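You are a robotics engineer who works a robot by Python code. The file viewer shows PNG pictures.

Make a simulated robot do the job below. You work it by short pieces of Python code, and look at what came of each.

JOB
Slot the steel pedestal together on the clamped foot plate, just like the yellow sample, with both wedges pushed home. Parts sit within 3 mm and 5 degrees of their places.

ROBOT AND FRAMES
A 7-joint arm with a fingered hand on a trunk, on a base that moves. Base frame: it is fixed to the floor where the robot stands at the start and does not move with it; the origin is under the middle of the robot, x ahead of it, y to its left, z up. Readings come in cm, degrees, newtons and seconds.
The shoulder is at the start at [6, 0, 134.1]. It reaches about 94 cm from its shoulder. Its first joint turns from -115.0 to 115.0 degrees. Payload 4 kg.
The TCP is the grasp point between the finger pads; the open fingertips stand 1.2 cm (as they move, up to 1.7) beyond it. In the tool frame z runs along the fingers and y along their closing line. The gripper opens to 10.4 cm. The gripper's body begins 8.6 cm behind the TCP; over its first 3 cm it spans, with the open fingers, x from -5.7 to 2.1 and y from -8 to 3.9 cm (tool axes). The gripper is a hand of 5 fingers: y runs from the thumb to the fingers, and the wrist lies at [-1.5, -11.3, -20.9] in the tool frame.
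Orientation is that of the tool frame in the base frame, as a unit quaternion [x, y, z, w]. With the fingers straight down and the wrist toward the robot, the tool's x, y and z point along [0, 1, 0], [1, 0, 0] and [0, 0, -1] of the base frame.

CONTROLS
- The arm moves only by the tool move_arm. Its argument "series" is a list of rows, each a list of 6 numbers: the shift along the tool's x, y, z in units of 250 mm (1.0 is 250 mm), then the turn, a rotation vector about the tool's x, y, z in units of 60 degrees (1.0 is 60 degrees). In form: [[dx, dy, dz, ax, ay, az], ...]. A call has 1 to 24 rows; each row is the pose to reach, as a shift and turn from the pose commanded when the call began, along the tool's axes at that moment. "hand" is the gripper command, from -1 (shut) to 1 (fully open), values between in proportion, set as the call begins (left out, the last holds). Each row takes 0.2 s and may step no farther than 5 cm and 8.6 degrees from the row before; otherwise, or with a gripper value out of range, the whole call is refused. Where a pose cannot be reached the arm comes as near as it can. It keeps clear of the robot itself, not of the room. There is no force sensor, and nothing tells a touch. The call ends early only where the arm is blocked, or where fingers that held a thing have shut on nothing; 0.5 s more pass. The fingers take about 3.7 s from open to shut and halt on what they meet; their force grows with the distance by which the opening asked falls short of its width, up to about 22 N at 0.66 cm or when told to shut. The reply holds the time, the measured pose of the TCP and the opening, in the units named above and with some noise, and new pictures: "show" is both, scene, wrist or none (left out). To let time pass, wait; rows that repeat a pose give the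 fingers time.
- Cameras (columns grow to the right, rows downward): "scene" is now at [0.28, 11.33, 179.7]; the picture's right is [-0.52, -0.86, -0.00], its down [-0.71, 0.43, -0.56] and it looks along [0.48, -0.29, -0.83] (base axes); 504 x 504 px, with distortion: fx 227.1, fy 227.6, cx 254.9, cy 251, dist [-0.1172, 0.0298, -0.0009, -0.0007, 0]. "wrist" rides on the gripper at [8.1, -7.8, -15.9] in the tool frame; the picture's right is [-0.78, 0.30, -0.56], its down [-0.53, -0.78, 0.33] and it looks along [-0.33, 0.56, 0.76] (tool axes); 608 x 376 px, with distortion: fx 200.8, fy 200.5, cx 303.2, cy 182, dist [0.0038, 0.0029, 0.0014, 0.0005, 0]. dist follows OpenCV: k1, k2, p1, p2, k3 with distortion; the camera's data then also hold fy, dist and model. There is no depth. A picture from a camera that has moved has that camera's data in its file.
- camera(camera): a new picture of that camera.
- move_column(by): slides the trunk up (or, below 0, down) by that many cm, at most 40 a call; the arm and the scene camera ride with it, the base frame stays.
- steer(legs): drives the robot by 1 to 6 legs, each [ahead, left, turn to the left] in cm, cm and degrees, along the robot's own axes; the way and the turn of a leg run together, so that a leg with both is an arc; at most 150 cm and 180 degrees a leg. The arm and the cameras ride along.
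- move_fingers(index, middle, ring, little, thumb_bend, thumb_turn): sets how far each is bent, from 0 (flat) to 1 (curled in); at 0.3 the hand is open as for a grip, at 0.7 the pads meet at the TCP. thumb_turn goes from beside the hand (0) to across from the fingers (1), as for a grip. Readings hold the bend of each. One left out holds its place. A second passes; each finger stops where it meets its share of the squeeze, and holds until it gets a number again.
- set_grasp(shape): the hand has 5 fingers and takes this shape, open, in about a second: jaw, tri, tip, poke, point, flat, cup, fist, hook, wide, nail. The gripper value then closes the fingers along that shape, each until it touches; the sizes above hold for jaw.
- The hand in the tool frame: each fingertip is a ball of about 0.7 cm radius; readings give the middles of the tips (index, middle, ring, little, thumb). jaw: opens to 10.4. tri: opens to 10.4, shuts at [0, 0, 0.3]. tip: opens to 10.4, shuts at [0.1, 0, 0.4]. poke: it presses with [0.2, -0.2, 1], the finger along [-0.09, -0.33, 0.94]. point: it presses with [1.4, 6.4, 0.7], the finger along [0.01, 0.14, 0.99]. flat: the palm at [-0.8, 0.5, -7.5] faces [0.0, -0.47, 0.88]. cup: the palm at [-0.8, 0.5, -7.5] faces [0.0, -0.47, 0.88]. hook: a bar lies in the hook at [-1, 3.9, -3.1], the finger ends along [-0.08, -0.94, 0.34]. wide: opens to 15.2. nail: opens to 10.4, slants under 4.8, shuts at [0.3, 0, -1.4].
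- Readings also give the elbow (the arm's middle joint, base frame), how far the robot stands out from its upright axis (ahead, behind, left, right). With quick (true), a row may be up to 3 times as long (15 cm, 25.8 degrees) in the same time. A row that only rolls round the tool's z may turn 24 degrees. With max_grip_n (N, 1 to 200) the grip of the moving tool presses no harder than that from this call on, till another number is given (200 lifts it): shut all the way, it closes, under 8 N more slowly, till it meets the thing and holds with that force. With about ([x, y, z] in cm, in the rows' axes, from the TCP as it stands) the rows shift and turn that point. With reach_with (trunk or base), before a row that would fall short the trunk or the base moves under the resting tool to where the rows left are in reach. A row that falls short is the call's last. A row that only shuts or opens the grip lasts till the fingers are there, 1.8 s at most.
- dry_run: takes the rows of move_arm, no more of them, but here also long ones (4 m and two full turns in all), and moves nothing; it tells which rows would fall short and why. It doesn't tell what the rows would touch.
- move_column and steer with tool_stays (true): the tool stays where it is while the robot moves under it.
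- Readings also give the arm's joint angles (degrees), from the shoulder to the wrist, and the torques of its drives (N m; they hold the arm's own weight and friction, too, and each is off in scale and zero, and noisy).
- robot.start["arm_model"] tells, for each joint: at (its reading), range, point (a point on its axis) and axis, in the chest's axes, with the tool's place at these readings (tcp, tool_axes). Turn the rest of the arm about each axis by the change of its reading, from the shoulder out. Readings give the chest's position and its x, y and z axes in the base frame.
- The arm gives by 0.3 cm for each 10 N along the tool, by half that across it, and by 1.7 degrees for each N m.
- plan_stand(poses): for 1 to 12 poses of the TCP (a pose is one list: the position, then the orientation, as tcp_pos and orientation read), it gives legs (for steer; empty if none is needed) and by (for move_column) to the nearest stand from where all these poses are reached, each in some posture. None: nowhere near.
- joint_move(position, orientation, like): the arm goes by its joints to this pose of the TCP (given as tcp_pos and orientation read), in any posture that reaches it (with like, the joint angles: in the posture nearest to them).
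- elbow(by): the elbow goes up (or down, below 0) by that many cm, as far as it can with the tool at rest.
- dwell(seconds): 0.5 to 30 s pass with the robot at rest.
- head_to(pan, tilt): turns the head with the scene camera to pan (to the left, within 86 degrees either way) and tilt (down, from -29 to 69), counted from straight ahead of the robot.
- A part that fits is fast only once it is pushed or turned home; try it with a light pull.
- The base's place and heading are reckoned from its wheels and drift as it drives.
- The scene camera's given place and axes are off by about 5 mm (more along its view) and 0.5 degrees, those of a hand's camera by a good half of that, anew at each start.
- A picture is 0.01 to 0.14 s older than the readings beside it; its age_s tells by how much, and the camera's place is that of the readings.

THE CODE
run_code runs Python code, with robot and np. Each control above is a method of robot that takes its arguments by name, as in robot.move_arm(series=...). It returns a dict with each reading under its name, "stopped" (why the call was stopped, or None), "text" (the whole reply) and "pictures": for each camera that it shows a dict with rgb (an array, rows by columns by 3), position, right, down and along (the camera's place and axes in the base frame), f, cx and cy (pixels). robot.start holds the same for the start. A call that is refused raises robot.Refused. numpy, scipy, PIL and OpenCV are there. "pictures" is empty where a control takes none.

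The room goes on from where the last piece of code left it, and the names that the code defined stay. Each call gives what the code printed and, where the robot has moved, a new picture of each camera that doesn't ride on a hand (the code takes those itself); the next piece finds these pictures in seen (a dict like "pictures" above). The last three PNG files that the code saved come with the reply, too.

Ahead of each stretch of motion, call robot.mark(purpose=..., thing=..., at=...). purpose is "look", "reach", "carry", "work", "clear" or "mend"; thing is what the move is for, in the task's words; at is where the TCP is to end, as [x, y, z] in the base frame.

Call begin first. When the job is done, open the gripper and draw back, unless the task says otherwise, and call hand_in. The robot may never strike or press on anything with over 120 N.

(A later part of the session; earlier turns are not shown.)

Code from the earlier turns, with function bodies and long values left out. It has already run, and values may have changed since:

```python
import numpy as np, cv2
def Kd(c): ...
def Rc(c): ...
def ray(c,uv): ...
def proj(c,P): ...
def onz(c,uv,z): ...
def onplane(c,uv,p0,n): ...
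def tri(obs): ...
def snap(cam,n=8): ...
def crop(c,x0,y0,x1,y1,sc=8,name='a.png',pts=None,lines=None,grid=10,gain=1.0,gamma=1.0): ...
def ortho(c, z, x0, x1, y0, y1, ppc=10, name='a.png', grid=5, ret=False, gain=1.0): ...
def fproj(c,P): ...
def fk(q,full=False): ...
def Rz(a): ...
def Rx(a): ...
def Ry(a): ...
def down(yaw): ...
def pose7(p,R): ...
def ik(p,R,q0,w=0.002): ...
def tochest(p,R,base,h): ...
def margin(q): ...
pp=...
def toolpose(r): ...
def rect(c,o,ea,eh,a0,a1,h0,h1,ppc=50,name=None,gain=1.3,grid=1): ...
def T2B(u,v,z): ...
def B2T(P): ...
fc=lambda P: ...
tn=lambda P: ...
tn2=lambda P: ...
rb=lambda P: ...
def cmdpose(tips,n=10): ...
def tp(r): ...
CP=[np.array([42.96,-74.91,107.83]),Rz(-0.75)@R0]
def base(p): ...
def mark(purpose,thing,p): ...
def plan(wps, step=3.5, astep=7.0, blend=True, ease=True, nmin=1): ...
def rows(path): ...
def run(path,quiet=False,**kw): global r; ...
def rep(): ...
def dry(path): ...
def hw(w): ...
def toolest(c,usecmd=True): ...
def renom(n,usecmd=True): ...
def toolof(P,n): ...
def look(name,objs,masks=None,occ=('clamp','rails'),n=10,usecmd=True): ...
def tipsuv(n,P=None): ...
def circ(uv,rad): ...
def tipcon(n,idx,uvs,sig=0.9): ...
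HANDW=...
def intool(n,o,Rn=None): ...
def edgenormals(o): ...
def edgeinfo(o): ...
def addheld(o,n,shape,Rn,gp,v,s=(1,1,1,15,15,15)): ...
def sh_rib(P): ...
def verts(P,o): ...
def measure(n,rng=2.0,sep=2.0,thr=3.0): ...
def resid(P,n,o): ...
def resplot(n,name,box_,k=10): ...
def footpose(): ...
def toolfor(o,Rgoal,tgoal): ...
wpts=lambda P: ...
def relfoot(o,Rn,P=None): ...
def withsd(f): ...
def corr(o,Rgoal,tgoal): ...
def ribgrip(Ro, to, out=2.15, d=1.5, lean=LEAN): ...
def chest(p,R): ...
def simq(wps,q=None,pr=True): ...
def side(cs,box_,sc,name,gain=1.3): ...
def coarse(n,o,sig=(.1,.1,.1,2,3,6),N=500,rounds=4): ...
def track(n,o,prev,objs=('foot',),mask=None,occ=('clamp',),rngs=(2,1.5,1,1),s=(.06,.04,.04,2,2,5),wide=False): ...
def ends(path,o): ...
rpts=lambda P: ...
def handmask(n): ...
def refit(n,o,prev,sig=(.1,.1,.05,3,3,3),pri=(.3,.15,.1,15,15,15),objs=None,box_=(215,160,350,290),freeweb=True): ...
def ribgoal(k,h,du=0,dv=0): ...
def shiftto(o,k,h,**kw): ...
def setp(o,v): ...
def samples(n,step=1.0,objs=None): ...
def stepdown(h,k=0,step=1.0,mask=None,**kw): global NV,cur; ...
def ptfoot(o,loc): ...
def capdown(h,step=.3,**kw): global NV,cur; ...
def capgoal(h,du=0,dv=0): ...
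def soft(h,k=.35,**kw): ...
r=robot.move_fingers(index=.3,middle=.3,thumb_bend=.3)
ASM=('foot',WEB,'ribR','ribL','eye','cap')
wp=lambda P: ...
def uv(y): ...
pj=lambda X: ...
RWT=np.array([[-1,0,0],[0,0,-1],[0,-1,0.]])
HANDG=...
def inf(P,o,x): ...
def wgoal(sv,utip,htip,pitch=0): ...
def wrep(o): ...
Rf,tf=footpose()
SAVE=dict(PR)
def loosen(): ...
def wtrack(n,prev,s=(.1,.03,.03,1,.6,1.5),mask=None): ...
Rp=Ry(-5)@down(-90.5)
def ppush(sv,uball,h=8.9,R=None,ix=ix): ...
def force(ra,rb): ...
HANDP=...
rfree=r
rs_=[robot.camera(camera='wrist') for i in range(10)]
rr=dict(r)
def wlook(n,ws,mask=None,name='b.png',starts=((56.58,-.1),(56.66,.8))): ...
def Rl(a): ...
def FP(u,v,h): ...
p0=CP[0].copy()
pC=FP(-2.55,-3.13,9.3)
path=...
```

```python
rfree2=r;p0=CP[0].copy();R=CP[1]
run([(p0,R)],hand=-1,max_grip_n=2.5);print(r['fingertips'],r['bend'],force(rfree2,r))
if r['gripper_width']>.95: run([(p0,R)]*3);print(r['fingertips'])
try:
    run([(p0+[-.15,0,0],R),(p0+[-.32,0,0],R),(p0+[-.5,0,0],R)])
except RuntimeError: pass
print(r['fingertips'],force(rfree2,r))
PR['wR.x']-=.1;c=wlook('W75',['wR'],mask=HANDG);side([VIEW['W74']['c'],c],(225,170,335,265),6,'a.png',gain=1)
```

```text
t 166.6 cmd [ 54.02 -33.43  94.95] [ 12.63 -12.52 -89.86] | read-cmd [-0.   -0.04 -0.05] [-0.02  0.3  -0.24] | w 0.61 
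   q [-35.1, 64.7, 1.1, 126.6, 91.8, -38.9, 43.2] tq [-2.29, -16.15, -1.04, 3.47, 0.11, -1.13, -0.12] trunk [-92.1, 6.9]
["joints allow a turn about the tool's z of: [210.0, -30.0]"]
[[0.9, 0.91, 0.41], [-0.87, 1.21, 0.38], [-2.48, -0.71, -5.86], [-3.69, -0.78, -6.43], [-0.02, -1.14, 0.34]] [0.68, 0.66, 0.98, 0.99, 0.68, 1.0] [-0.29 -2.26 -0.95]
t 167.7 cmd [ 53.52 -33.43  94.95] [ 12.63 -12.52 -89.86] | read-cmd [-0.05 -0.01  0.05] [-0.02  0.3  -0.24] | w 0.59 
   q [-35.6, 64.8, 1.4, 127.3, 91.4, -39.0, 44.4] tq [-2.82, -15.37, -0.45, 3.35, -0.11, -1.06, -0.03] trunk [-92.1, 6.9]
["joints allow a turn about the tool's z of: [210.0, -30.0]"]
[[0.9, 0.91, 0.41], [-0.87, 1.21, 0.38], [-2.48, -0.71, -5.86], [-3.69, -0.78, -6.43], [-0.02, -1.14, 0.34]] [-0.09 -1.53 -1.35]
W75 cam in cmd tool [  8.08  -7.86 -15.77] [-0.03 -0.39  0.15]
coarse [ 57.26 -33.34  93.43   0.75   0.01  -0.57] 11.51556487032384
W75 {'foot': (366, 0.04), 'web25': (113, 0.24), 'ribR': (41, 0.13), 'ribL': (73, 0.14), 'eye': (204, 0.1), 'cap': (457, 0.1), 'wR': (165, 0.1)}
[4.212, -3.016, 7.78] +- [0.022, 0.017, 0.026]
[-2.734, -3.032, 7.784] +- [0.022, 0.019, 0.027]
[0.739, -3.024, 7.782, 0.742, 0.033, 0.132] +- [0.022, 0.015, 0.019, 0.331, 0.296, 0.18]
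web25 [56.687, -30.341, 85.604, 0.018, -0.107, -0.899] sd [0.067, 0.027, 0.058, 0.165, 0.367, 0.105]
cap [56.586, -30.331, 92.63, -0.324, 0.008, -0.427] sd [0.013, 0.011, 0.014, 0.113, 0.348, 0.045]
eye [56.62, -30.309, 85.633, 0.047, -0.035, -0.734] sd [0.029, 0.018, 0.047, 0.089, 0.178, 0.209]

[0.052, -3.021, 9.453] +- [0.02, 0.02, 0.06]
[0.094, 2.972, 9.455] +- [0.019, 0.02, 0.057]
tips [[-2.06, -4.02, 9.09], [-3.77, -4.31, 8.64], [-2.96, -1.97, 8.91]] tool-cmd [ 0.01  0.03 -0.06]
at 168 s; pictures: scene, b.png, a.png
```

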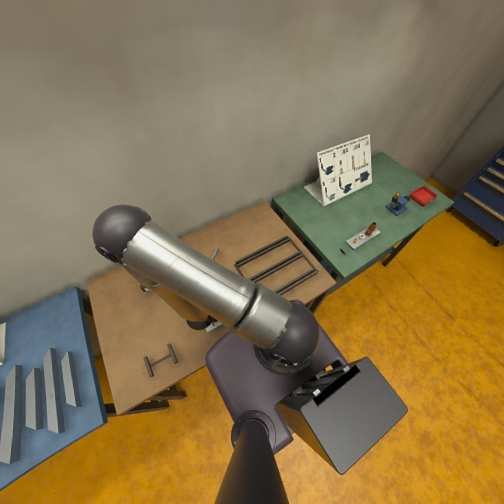

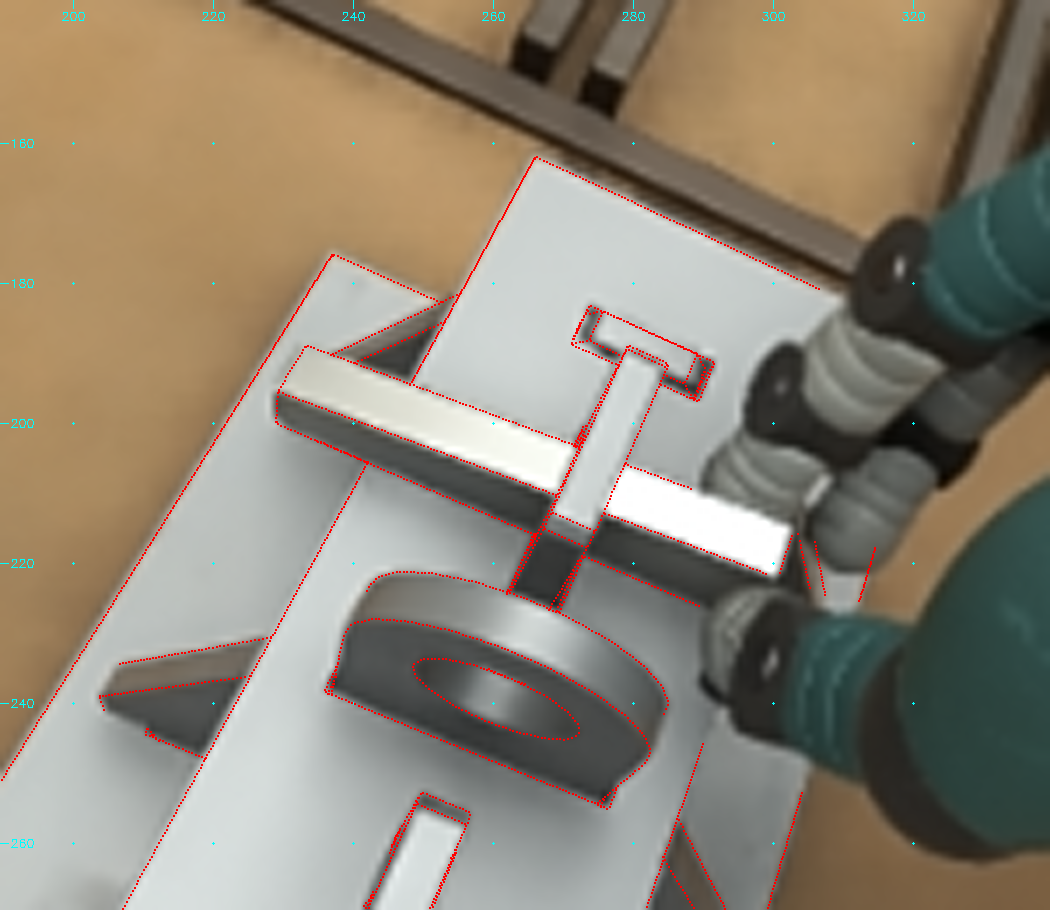

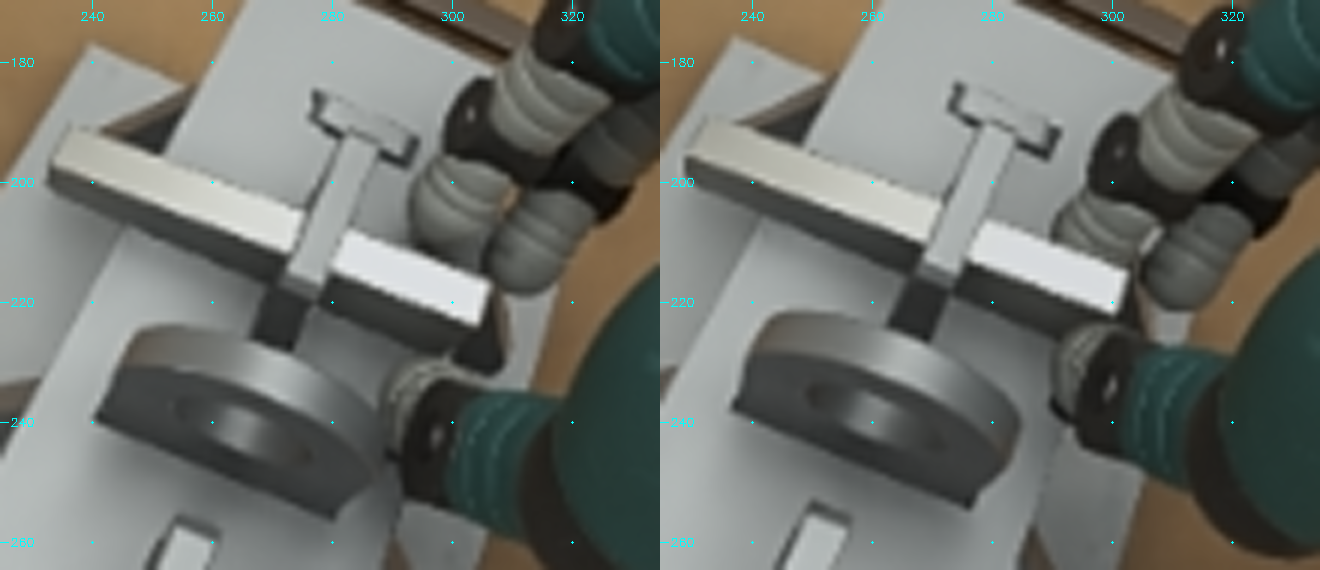

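```python
gb=get6(PR,'wg1b');g1=np.r_[gb[:2],86.25]+1.92*uv(gb[5]);R1=down(gb[5]+90);p0=CP[0].copy()
wps=[(p0+[-1.2,0,1.2],Rl(13)),(p0+[-.8,-.5,4.5],Rz(4)@Rl(6)),((57,-36,101.5),down(-66)),((68,-40,101),down(-22)),((78,-41.5,96.5),down(16)),(g1+[-.5,0,5],down(gb[5]+86)),(g1+[0,0,2.6],R1)]
path=plan(wps,step=3.2,astep=7.2);print(len(path));simq([(np.array(p,float),R) for p,R in wps])
if dry(path):
    mark('reach','second wedge',g1);run(path,hand=hw(2.2),max_grip_n=12);print(r['fingertips'])
    c=look('W76',['wg1b'],[HANDW]);crop(c,0,0,608,376,2,'a.png',grid=0);show('W76','b.png',box_=(205,180,335,265))
```

```text
21
[ 52.32 -33.43  96.15] [-34.  62.   3. 129.  94. -39.  39.] 0.00
[ 52.72 -33.93  99.45] [-28.  53.   5. 131. 102. -40.  19.] 0.01
[ 57.  -36.  101.5] [-24.  48.  -0. 132.  89. -37.  -0.] 0.00
[ 68. -40. 101.] [ -1.  50.  -1. 125.  23. -31.  -2.] 0.01
[ 78.  -41.5  96.5] [ 28.  64.  18. 100. -29. -14. -10.] 0.01
[ 82.76 -41.78  91.25] [ 41.  84.  40.  81. -45.   6. -28.] 0.02
[ 83.26 -41.78  88.85] [ 43.  91.  45.  75. -48.  11. -36.] 0.01
every row is in reach
t 173.3 cmd [ 83.26 -41.78  88.85] [ 0.    0.   35.25] | read-cmd [ 0.19  0.22 -0.06] [0.28 0.23 0.19] | w 2.07 
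   q [45.1, 92.5, 48.9, 75.6, -59.4, 13.7, -27.1] tq [-2.84, -22.31, 6.18, 0.27, -0.16, -1.04, -0.02] trunk [-92.1, 6.9]
["joints allow a turn about the tool's z of: [180.0, -90.0]"]
[[0.9, 1.76, 0.4], [-0.95, 1.98, 0.38], [-2.56, -0.73, -5.63], [-3.52, -0.84, -6.22], [0.05, -1.91, 0.27]]
W76 cam in cmd tool [  8.11  -7.81 -15.88] [-0.3   0.35 -0.14]
at 173 s; pictures: scene, a.png, b.png
```

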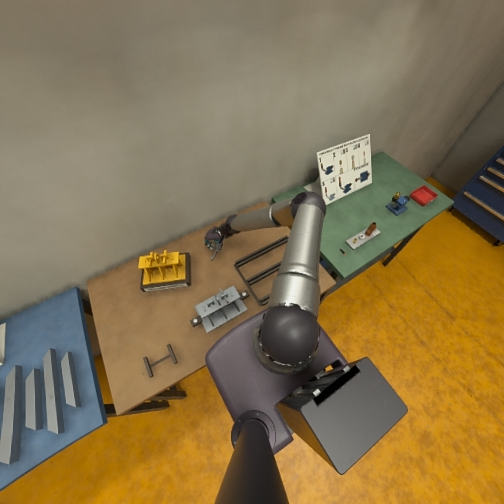

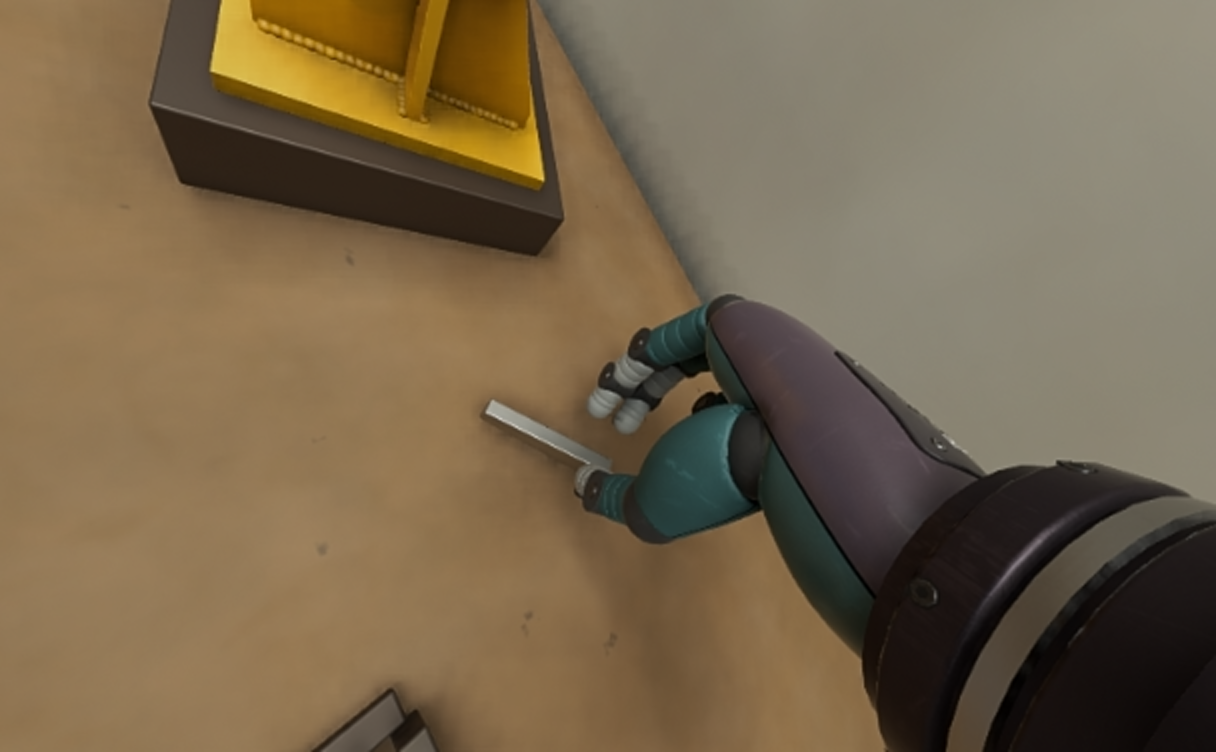

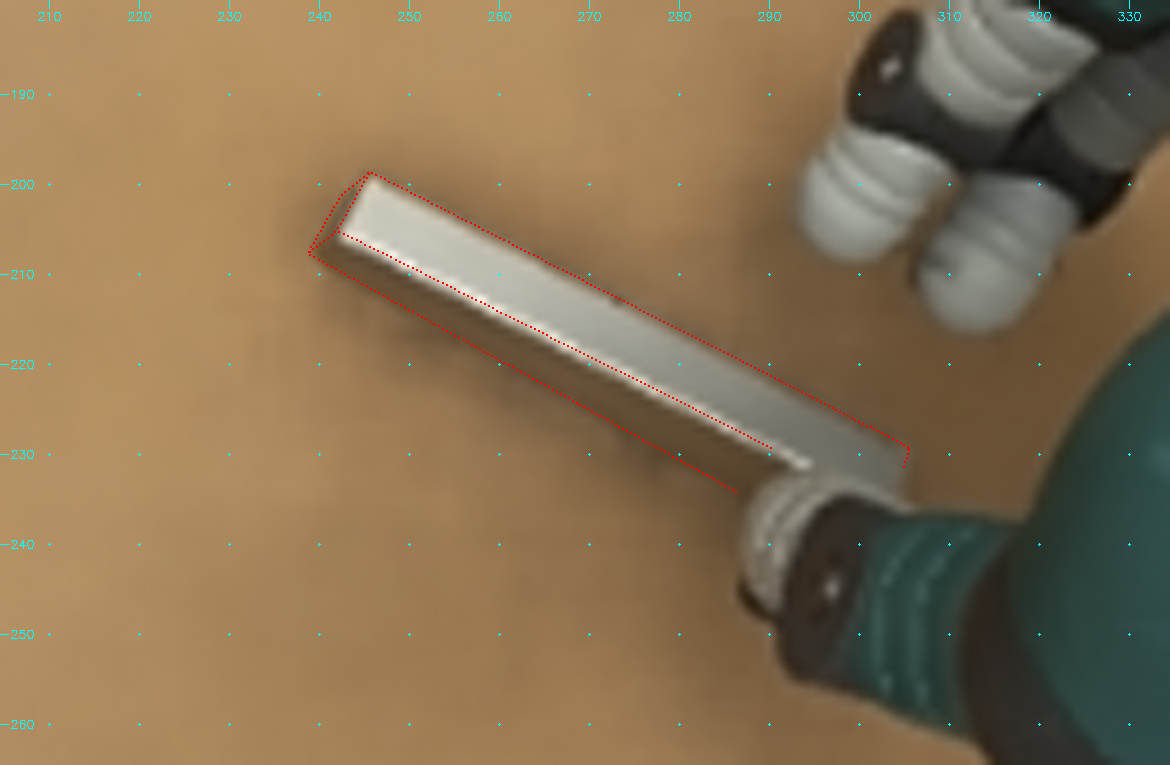

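```python
fit(['W76'],['W76']);pp('W76');t_,R_=intool('W76','wg1b');print(t_,lg(R_@RWT.T))
d=t_-np.array([2.0,-.15,1.38]);print(d)
assert np.abs(d[:2]).max()<.4
p=CP[0]+CP[1]@(d*[.7,.7,1])
run(plan([(p,R1)],step=1.2))
c=look('W77',['wg1b'],[HANDW]);fit(['W77'],['W77']);t77,R77=intool('W77','wg1b');print(t77,lg(R77@RWT.T))
assert abs(t77[1]+.15)<.3 and abs(t77[0]-2)<.25
run([(p,R1)],hand=-1,max_grip_n=12);print(r['fingertips'],r['bend'])
c=look('W78',[],[HANDG])
addheld('w78','W78',sh_wedge,RWT,(1.92,1.05,0),[t77[0]-1.92,-.19,t77[2]-1.05,0,lg(R77@RWT.T)[1],0],(.1,.05,.03,6,.3,6));OBJ['w78']['bev']='bevw'
fit(['W78'],['w78']);pp('w78');show('W78','b.png',box_=(200,160,340,260))
pA,RA=toolfor('w78',*wgoal(3,-1.5,8.8));print(pA,lg(RA@down(-90).T))
wps=[(CP[0]+[0,0,4],R1),((78,-41,96.5),down(16)),((68,-38,101),down(-18)),((59,-34,102),down(-48)),((52,-30.5,101.3),down(-70)),(pA+[-1,-.3,2.3],down(-85)),(pA,RA)]
wps=[(np.array(p,float),R) for p,R in wps];dry(wps);q=simq(plan(wps,step=3.2,astep=7.2))
```

```text
W76 {'wg1b': (166, 0.08)}
W76 [-0.001, 0.055, 0.062, -0.004, -0.024, 0.076] sd [0.062, 0.062, 0.08, 0.094, 0.093, 0.083]

[ 1.79 -0.14  4.02] [ 0.04 -0.25  0.2 ]
[-0.21  0.01  2.64]
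t 174.5 cmd [ 83.35 -41.9   86.21] [ 0.    0.   35.25] | read-cmd [-0.13  0.01  0.07] [0.28 0.23 0.19] | w 2.07 
   q [45.0, 96.5, 49.3, 72.4, -59.5, 13.7, -30.0] tq [-2.1, -21.74, 7.29, -0.13, -0.1, -0.81, -0.08] trunk [-92.1, 6.9]
["joints allow a turn about the tool's z of: [180.0, -20.0]"]
W77 cam in cmd tool [  8.18  -7.78 -15.95] [-0.29  0.33 -0.17]
W77 {'wg1b': (195, 0.08)}
[ 1.94 -0.03  1.43] [ 0.05 -0.27  0.12]
t 176.2 cmd [ 83.35 -41.9   86.21] [ 0.    0.   35.25] | read-cmd [-0.14  0.01  0.04] [0.28 0.23 0.19] | w 0.27 
   q [45.0, 96.5, 49.3, 72.4, -59.5, 13.7, -30.0] tq [-3.12, -21.91, 6.63, 0.17, -0.16, -1.0, -0.1] trunk [-92.1, 6.9]
["joints allow a turn about the tool's z of: [180.0, -20.0]"]
[[0.9, 0.87, 0.41], [-0.9, 0.74, 0.42], [-2.44, -0.75, -6.23], [-3.59, -0.89, -6.7], [-0.02, -0.99, 0.33]] [0.68, 0.69, 1.0, 1.0, 0.69, 1.0]
W78 cam in cmd tool [  8.19  -7.8  -15.92] [-0.3   0.32 -0.16]
W78 {'w78': (147, 0.07)}
w78 [0.036, 0.003, 0.345, 2.696, -0.286, 1.198] sd [0.096, 0.018, 0.029, 0.743, 0.298, 0.258]

[ 49.66 -27.27  95.84] [-2.7  -0.28  0.71]
every row is in reach
[ 83.35 -41.9   87.45] [ 45.  95.  49.  74. -59.  13. -29.] 0.00
[ 82.98 -41.84  89.77] [ 46.  91.  48.  77. -59.  13. -26.] 0.00
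[ 81.6  -41.6   92.27] [ 40.  79.  36.  86. -51.   1. -16.] 0.03
[ 79.66 -41.28  94.54] [ 32.  70.  24.  94. -38.  -9. -12.] 0.02
[ 77.7  -40.87  96.4 ] [ 25.  63.  17. 101. -26. -16. -10.] 0.01
[ 75.67 -40.3   97.55] [ 19.  59.  11. 108. -15. -21.  -9.] 0.01
[ 73.63 -39.69  98.47] [ 14.  56.   7. 113.  -5. -25.  -8.] 0.01
[ 71.58 -39.07  99.39] [  8.  53.   4. 118.   5. -29.  -7.] 0.01
[ 69.53 -38.46 100.3 ] [  3.  51.   3. 122.  15. -31.  -6.] 0.01
[ 67.47 -37.73 100.97] [ -2.  49.   1. 126.  26. -33.  -5.] 0.01
[ 65.39 -36.84 101.29] [ -7.  49.   1. 129.  36. -35.  -4.] 0.01
[ 63.3  -35.91 101.52] [-11.  48.   2. 131.  48. -37.  -3.] 0.01
[ 61.22 -34.99 101.75] [-15.  48.   3. 132.  59. -39.  -2.] 0.01
[ 59.11 -34.02 101.89] [-18.  47.   6. 133.  70. -41.  -1.] 0.01
[ 56.93 -32.96 101.79] [-20.  48.   9. 134.  80. -43.   0.] 0.01
[ 54.71 -31.86 101.57] [-22.  49.  12. 133.  89. -46.   2.] 0.00
[ 52.59 -30.72 101.19] [-24.  50.  15. 132.  98. -48.   5.] 0.00
[ 50.81 -29.45 100.16] [-26.  53.  17. 130. 104. -49.   9.] 0.00
[ 49.47 -28.17  98.6 ] [-27.  57.  19. 127. 110. -50.  13.] 0.00
[ 49.17 -27.42  96.97] [-27.  61.  19. 123. 114. -52.  15.] 0.00
[ 49.66 -27.27  95.84] [-28.  63.  19. 120. 115. -53.  15.] 0.00
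at 176 s; pictures: scene, b.png
```

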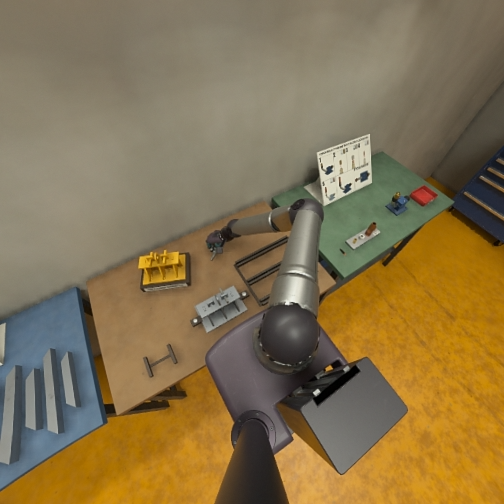

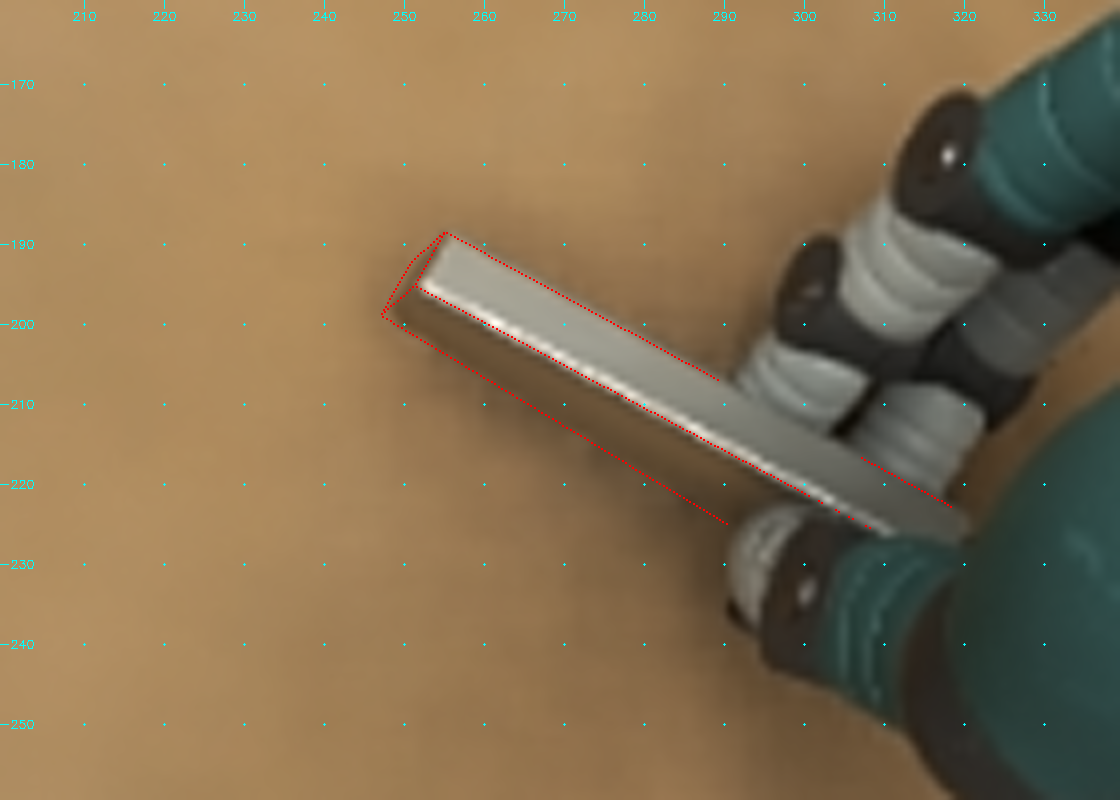

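```python
PR['w78.ry']=-1.3
pA,RA=toolfor('w78',*wgoal(3,-1.4,8.6))
wps[-2:]=[(pA+[-1,-.3,2.5],down(-85)),(pA,RA)]
path=plan(wps,step=3.0,astep=6.8);path=[(CP[0]+[0,0,.4],R1)]+path;print(len(path))
if dry(path):
    mark('carry','second wedge',pA+[3,0,-.6]);run(path);print(r['fingertips'])
    HANDG2=[[(x,y-2) if y<228 and x<330 else (x,y) for x,y in HANDG[0]]]
    SAVE=dict(PR);SAVE['web25.x']=56.63;SAVE['web25.ry']=.2;SAVE['web25.z']=85.65;SAVE['web25.rz']=-.45
    for o in ASM[2:5]: SAVE[o+'.z']=85.655;SAVE[o+'.ry']=0
    loosen();ASM0=ASM;ASM=ASM0+('wR',)
    c=wtrack('W79','w78',s=(.05,.03,.03,2,1.5,2),mask=HANDG2);show('W79','b.png',box_=(190,120,335,260));crop(c,0,0,608,376,2,'a.png',grid=0)
    side([VIEW['W78']['c'],c],(235,175,325,240),7,'c.png',gain=1)
```

```text
23
every row is in reach
t 181.8 cmd [ 49.76 -27.27  95.64] [ -1.1   -3.13 -89.27] | read-cmd [-0.12  0.14  0.03] [-0.15  0.28  0.19] | w 0.34 
   q [-39.9, 61.6, 7.1, 119.9, 124.9, -44.1, 9.1] tq [-2.67, -17.59, 0.63, 2.2, -0.27, -1.08, -0.09] trunk [-92.1, 6.9]
["joints allow a turn about the tool's z of: [220.0, -30.0]"]
[[0.79, 0.8, 0.32], [-0.9, 0.74, 0.42], [-2.47, -0.46, -6.63], [-3.71, -0.55, -7.11], [-0.06, -1.01, 0.31]]
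W79 cam in cmd tool [  7.89  -8.15 -15.93] [-0.26 -0.09  0.22]
W79 {'foot': (296, 0.06), 'web25': (105, 0.26), 'ribR': (17, 0.1), 'ribL': (103, 0.12), 'eye': (209, 0.14), 'cap': (392, 0.06), 'wR': (122, 0.08), 'w79': (140, 0.1)}
w79 [0.025, 0.011, 0.35, 2.932, -2.261, 0.419] sd [0.049, 0.014, 0.027, 0.442, 1.263, 0.634]
web25 [56.693, -30.329, 85.646, -0.119, -0.002, -0.073] sd [0.027, 0.027, 0.019, 0.154, 0.161, 0.119]
cap [56.596, -30.359, 92.637, -0.038, -0.011, -0.411] sd [0.013, 0.013, 0.014, 0.104, 0.3, 0.049]

[-1.498, 3.19, 8.485] +- [0.056, 0.063, 0.12]
[-8.442, 3.081, 8.614] +- [0.055, 0.031, 0.047]
[-4.97, 3.135, 8.55, 0.005, 1.064, 0.899] +- [0.055, 0.029, 0.05, 0.447, 1.249, 0.665]
[0.118, -2.989, 8.303] +- [0.02, 0.02, 0.023]
[0.075, 3.004, 8.29] +- [0.016, 0.02, 0.019]
tool [ 49.72 -27.13  95.63] [-2.91 -1.21  0.86]
at 182 s; pictures: scene, b.png, a.png, c.png
```

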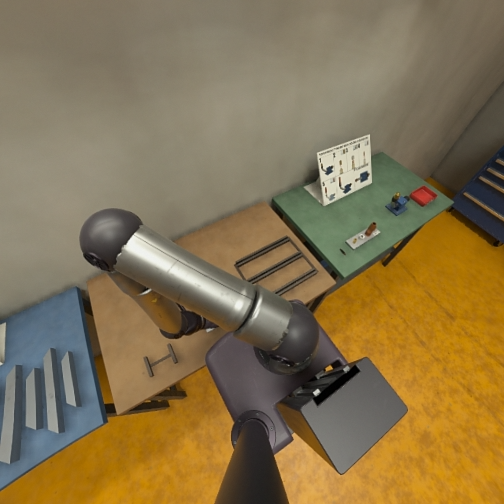

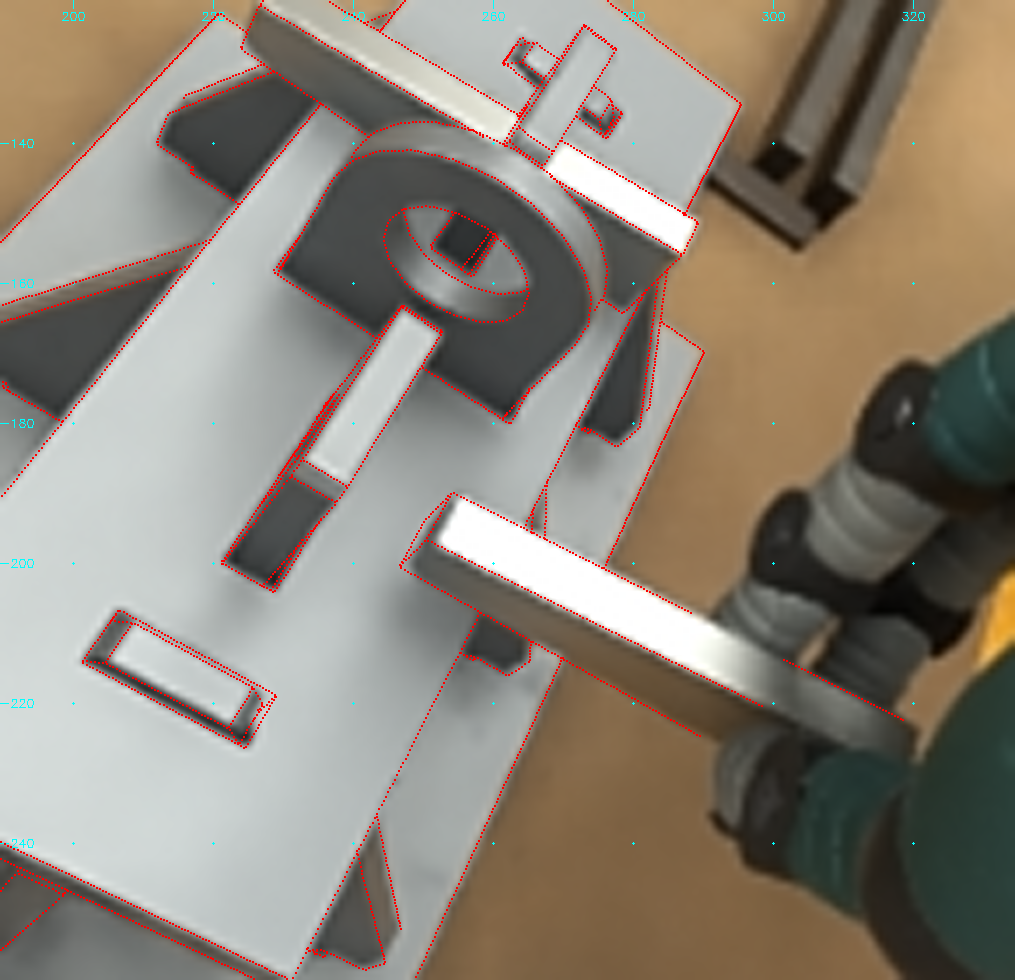

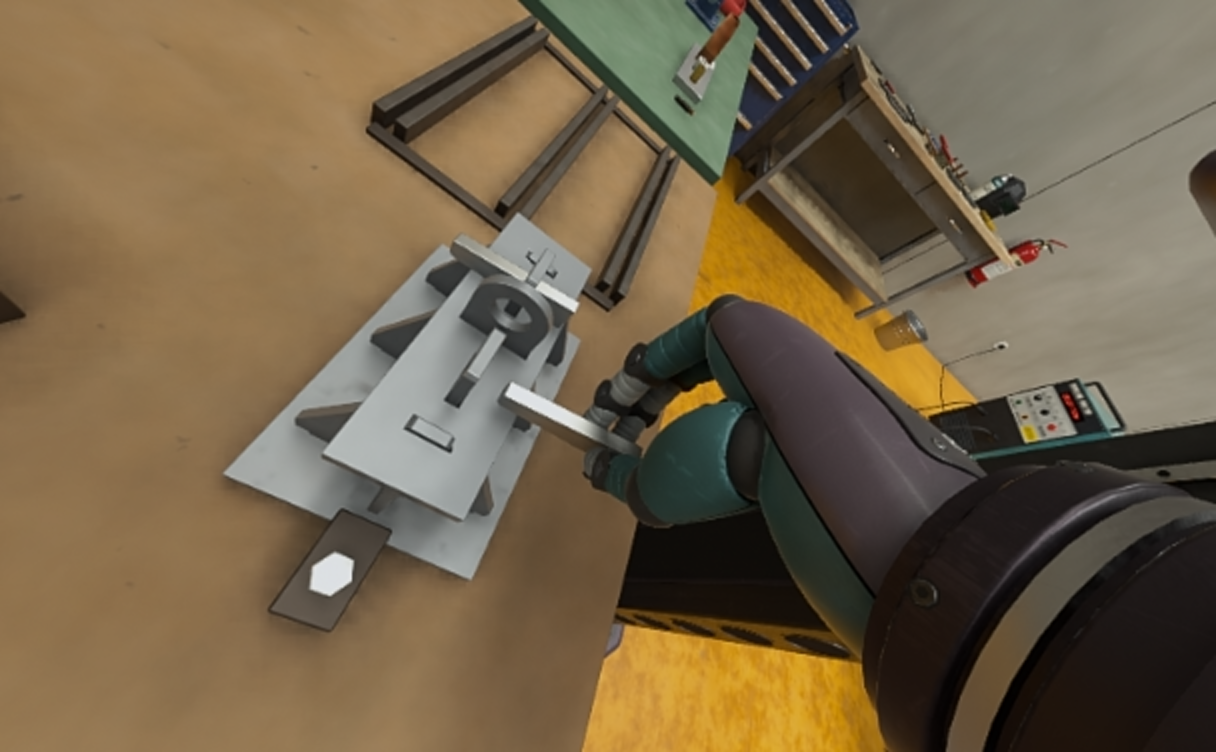

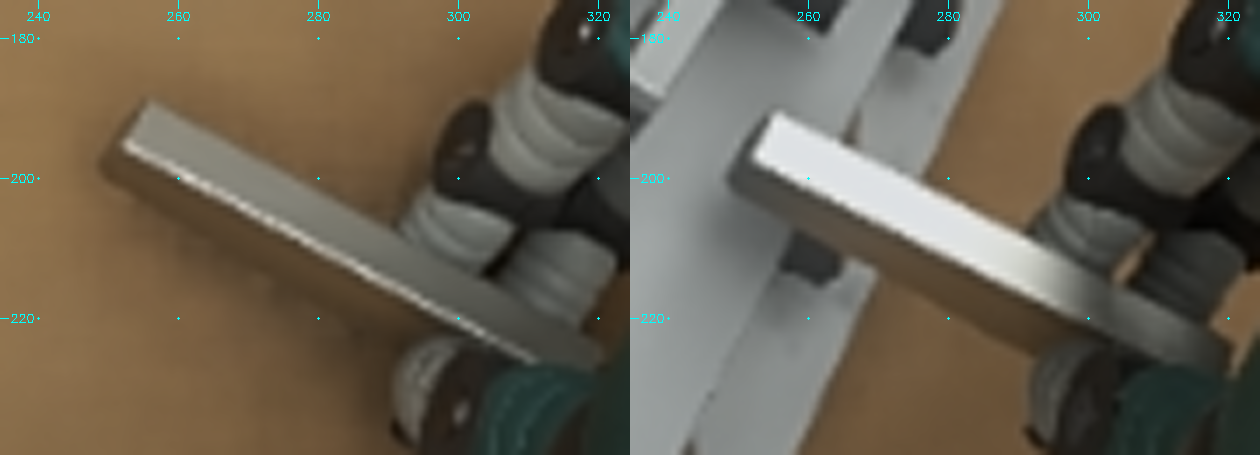

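```python
PRI['w79.ry']=(-.5,.2);PRI['w79.x']=(-.03,.03);fit(['W79'],['w79'],rngs=(1.5,1));pp('w79');wrep('w79')
p,R=corr('w79',*wgoal(3.0,-.65,7.87,0));print(p-CP[0],lg(R@CP[1].T))
p0=CP[0].copy();d=p-p0
run([(p0+d*[.1,.6,.4],R),(p0+d*[.35,1,.85],R),(p0+d*[.7,1,1],R),(p,R)]);print(r['fingertips'])
c=wtrack('W80','w79',s=(.03,.03,.03,1,.2,1.5),mask=HANDG2);show('W80','b.png',box_=(200,150,335,260))
```

```text
W79 {'foot': (296, 0.06), 'web25': (105, 0.26), 'ribR': (17, 0.1), 'ribL': (100, 0.12), 'eye': (208, 0.14), 'cap': (389, 0.06), 'wR': (122, 0.08), 'w79': (140, 0.11)}
w79 [-0.04, 0.015, 0.349, 3.099, -0.525, -0.417] sd [0.028, 0.014, 0.027, 0.432, 0.199, 0.178]

[-1.532, 3.271, 8.647] +- [0.028, 0.019, 0.032]
[-8.475, 3.055, 8.568] +- [0.028, 0.02, 0.027]
[-5.003, 3.163, 8.607, 0.183, -0.649, 1.781] +- [0.028, 0.016, 0.027, 0.432, 0.197, 0.18]
[ 0.86 -0.14 -0.72] [-0.18  0.65 -1.78]
t 183.0 cmd [ 50.62 -27.41  94.93] [ -1.81  -2.75 -91.03] | read-cmd [-0.17  0.13  0.08] [ 0.2   0.02 -0.11] | w 0.34 
   q [-37.6, 62.8, 7.3, 117.7, 125.9, -44.6, 7.3] tq [-2.2, -18.23, 0.9, 1.17, -0.12, -1.19, -0.08] trunk [-92.1, 6.9]
["joints allow a turn about the tool's z of: [220.0, -40.0]"]
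[[0.79, 0.8, 0.32], [-0.9, 0.74, 0.42], [-2.47, -0.46, -6.63], [-3.71, -0.55, -7.11], [-0.06, -1.01, 0.31]]
W80 cam in cmd tool [  8.    -8.06 -15.82] [0.05 0.1  0.05]
W80 {'foot': (321, 0.05), 'web25': (114, 0.13), 'ribR': (12, 0.08), 'ribL': (99, 0.12), 'eye': (226, 0.16), 'cap': (325, 0.07), 'wR': (128, 0.05), 'w80': (142, 0.11)}
w80 [-0.043, 0.017, 0.356, 3.317, -0.539, -0.45] sd [0.03, 0.014, 0.027, 0.406, 0.199, 0.177]
web25 [56.639, -30.331, 85.643, -0.181, 0.119, -0.274] sd [0.037, 0.026, 0.019, 0.145, 0.187, 0.175]
cap [56.583, -30.355, 92.633, -0.163, 0.002, -0.42] sd [0.013, 0.013, 0.014, 0.105, 0.289, 0.047]

[-0.7, 2.913, 7.887] +- [0.033, 0.022, 0.034]
[-7.646, 2.936, 7.873] +- [0.033, 0.024, 0.031]
[-4.173, 2.924, 7.88, 0.452, -0.121, -0.188] +- [0.033, 0.02, 0.03, 0.41, 0.213, 0.182]
[0.071, -2.983, 8.303] +- [0.027, 0.019, 0.022]
[0.049, 3.011, 8.284] +- [0.017, 0.019, 0.019]
tool [ 50.57 -27.31  94.93] [-2.87 -0.64 -1.13]
at 183 s; pictures: scene, b.png
```

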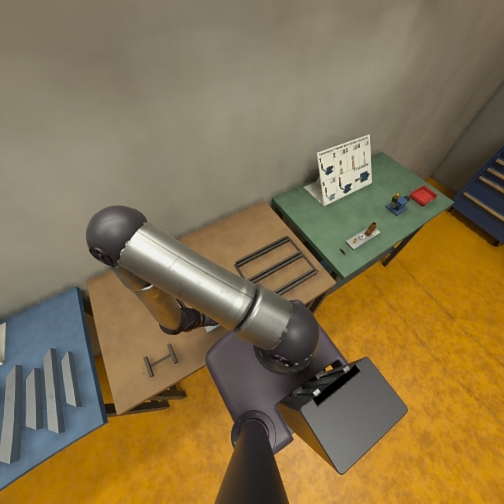

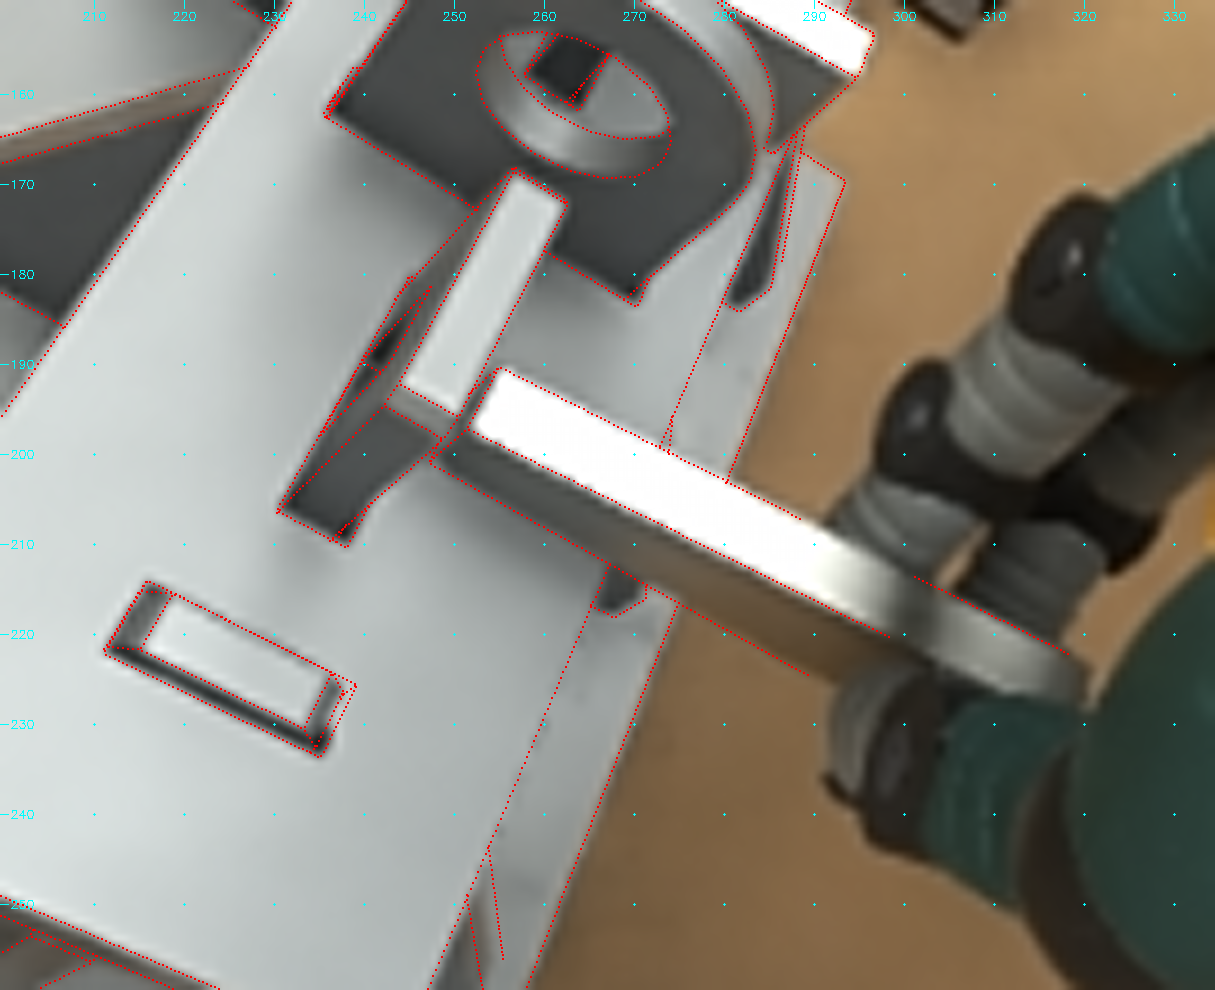

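```python
rfree=r;p0=CP[0].copy();R=CP[1]
run([(p0+Rf@np.array([a,.015,.03]),R) for a in(.25,.5,.75)]);print(r['fingertips'],force(rfree,r))
c=wtrack('W81','w80',s=(.03,.03,.03,1,.2,1.5),mask=HANDG2);show('W81','b.png',box_=(200,150,335,260))
side([VIEW['W80']['c'],c],(230,165,325,240),7,'a.png',gain=1)
```

```text
t 184.0 cmd [ 51.37 -27.4   94.96] [ -1.81  -2.75 -91.03] | read-cmd [ 0.03 -0.01 -0.05] [ 0.2   0.02 -0.11] | w 0.34 
   q [-36.8, 62.8, 7.2, 116.9, 125.9, -45.1, 6.2] tq [-1.99, -17.77, 0.69, 0.78, -0.36, -1.1, -0.08] trunk [-92.1, 6.9]
["joints allow a turn about the tool's z of: [220.0, -50.0]"]
[[0.79, 0.8, 0.32], [-0.9, 0.74, 0.42], [-2.47, -0.46, -6.63], [-3.71, -0.55, -7.11], [-0.06, -1.01, 0.31]] [ 1.21 -0.55 -2.06]
W81 cam in cmd tool [  7.99  -7.96 -15.91] [0.04 0.12 0.03]
W81 {'foot': (328, 0.04), 'web25': (142, 0.11), 'ribR': (10, 0.12), 'ribL': (97, 0.11), 'eye': (199, 0.13), 'cap': (425, 0.07), 'wR': (125, 0.06), 'w81': (119, 0.12)}
w81 [-0.047, 0.018, 0.364, 3.361, -0.549, -0.375] sd [0.03, 0.014, 0.027, 0.434, 0.199, 0.201]
web25 [56.625, -30.327, 85.644, -0.111, 0.216, -0.282] sd [0.036, 0.025, 0.019, 0.143, 0.191, 0.148]
cap [56.584, -30.354, 92.635, -0.191, -0.144, -0.383] sd [0.013, 0.013, 0.015, 0.105, 0.245, 0.044]

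[0.043, 2.899, 7.863] +- [0.033, 0.023, 0.035]
[-6.903, 2.927, 7.853] +- [0.033, 0.024, 0.03]
[-3.43, 2.913, 7.858, 0.526, -0.087, -0.234] +- [0.033, 0.02, 0.03, 0.438, 0.213, 0.205]
[0.071, -2.989, 8.301] +- [0.023, 0.018, 0.022]
[0.049, 3.005, 8.289] +- [0.017, 0.019, 0.019]
tool [ 51.31 -27.33  94.92] [-2.84 -0.62 -1.1 ]
at 184 s; pictures: scene, b.png, a.png
```

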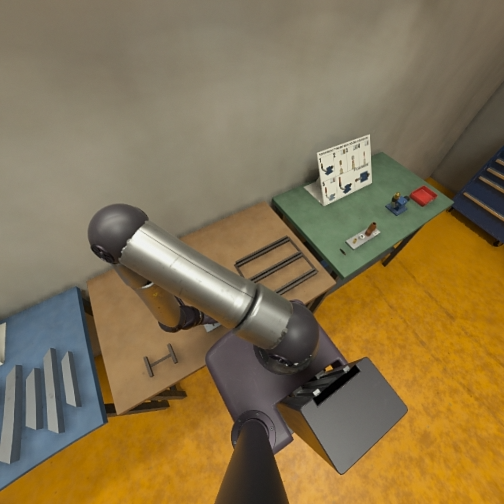

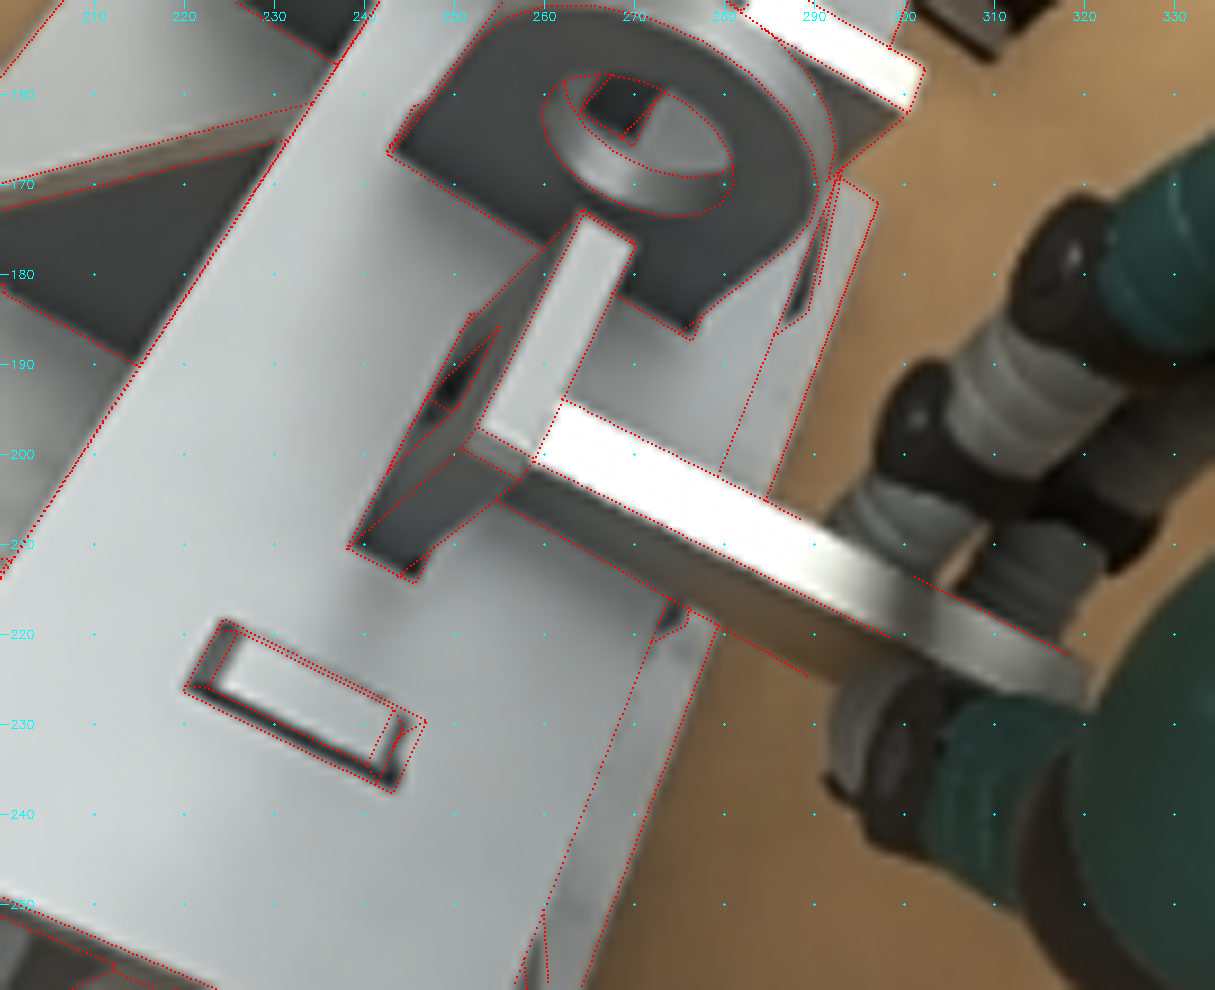

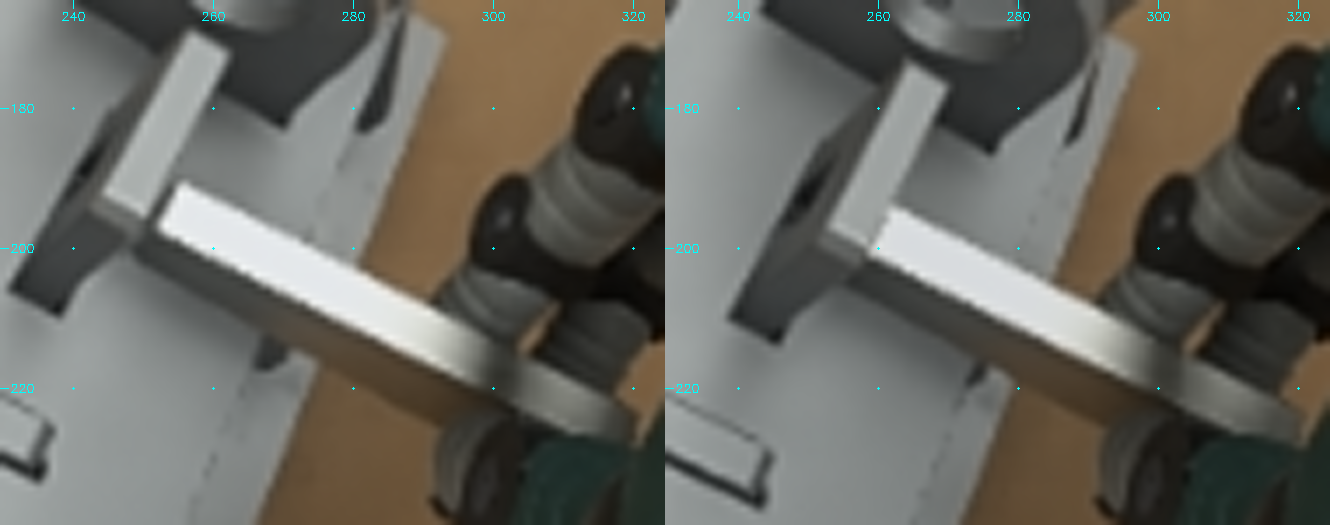

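```python
p0=CP[0].copy();R=CP[1]
run([(p0+Rf@np.array([a,.02,.1]),R) for a in(.2,.55,.9,1.2,1.42)]);print(r['fingertips'],force(rfree,r))
c=wtrack('W82','w81',s=(.03,.03,.03,1,.2,1.5),mask=HANDG2);crop(c,220,150,345,260,9,'a.png')
```

```text
t 185.4 cmd [ 52.79 -27.39  95.06] [ -1.81  -2.75 -91.03] | read-cmd [-0.14  0.13 -0.06] [ 0.2   0.02 -0.11] | w 0.34 
   q [-35.2, 62.7, 7.1, 115.2, 125.9, -46.2, 3.9] tq [-2.29, -17.23, 0.52, 0.57, -0.27, -1.04, -0.12] trunk [-92.1, 6.9]
["joints allow a turn about the tool's z of: [220.0, -60.0]"]
[[0.79, 0.8, 0.32], [-0.9, 0.74, 0.42], [-2.47, -0.46, -6.63], [-3.71, -0.55, -7.11], [-0.06, -1.01, 0.31]] [ 1.04 -0.74 -2.92]
W82 cam in cmd tool [  8.1   -7.88 -15.89] [ 0.01  0.13 -0.06]
W82 {'foot': (238, 0.03), 'web25': (161, 0.09), 'ribR': (33, 0.11), 'ribL': (92, 0.13), 'eye': (192, 0.15), 'cap': (133, 0.09), 'wR': (122, 0.06), 'w82': (105, 0.09)}
w82 [-0.055, 0.011, 0.372, 3.768, -0.556, -0.252] sd [0.027, 0.015, 0.027, 0.532, 0.199, 0.193]
web25 [56.626, -30.326, 85.646, -0.088, 0.182, -0.28] sd [0.039, 0.023, 0.019, 0.139, 0.21, 0.121]
cap [56.577, -30.335, 92.638, -0.243, -0.054, -0.387] sd [0.017, 0.016, 0.018, 0.129, 0.316, 0.099]

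[1.498, 2.923, 7.968] +- [0.03, 0.024, 0.037]
[-5.448, 2.967, 7.953] +- [0.03, 0.027, 0.033]
[-1.975, 2.945, 7.961, 0.96, -0.126, -0.364] +- [0.03, 0.023, 0.033, 0.536, 0.213, 0.197]
[0.067, -2.991, 8.302] +- [0.021, 0.018, 0.022]
[0.046, 3.003, 8.292] +- [0.019, 0.018, 0.018]
tool [ 52.77 -27.32  95.03] [-2.81 -0.66 -1.11]
at 185 s; pictures: scene, a.png
```

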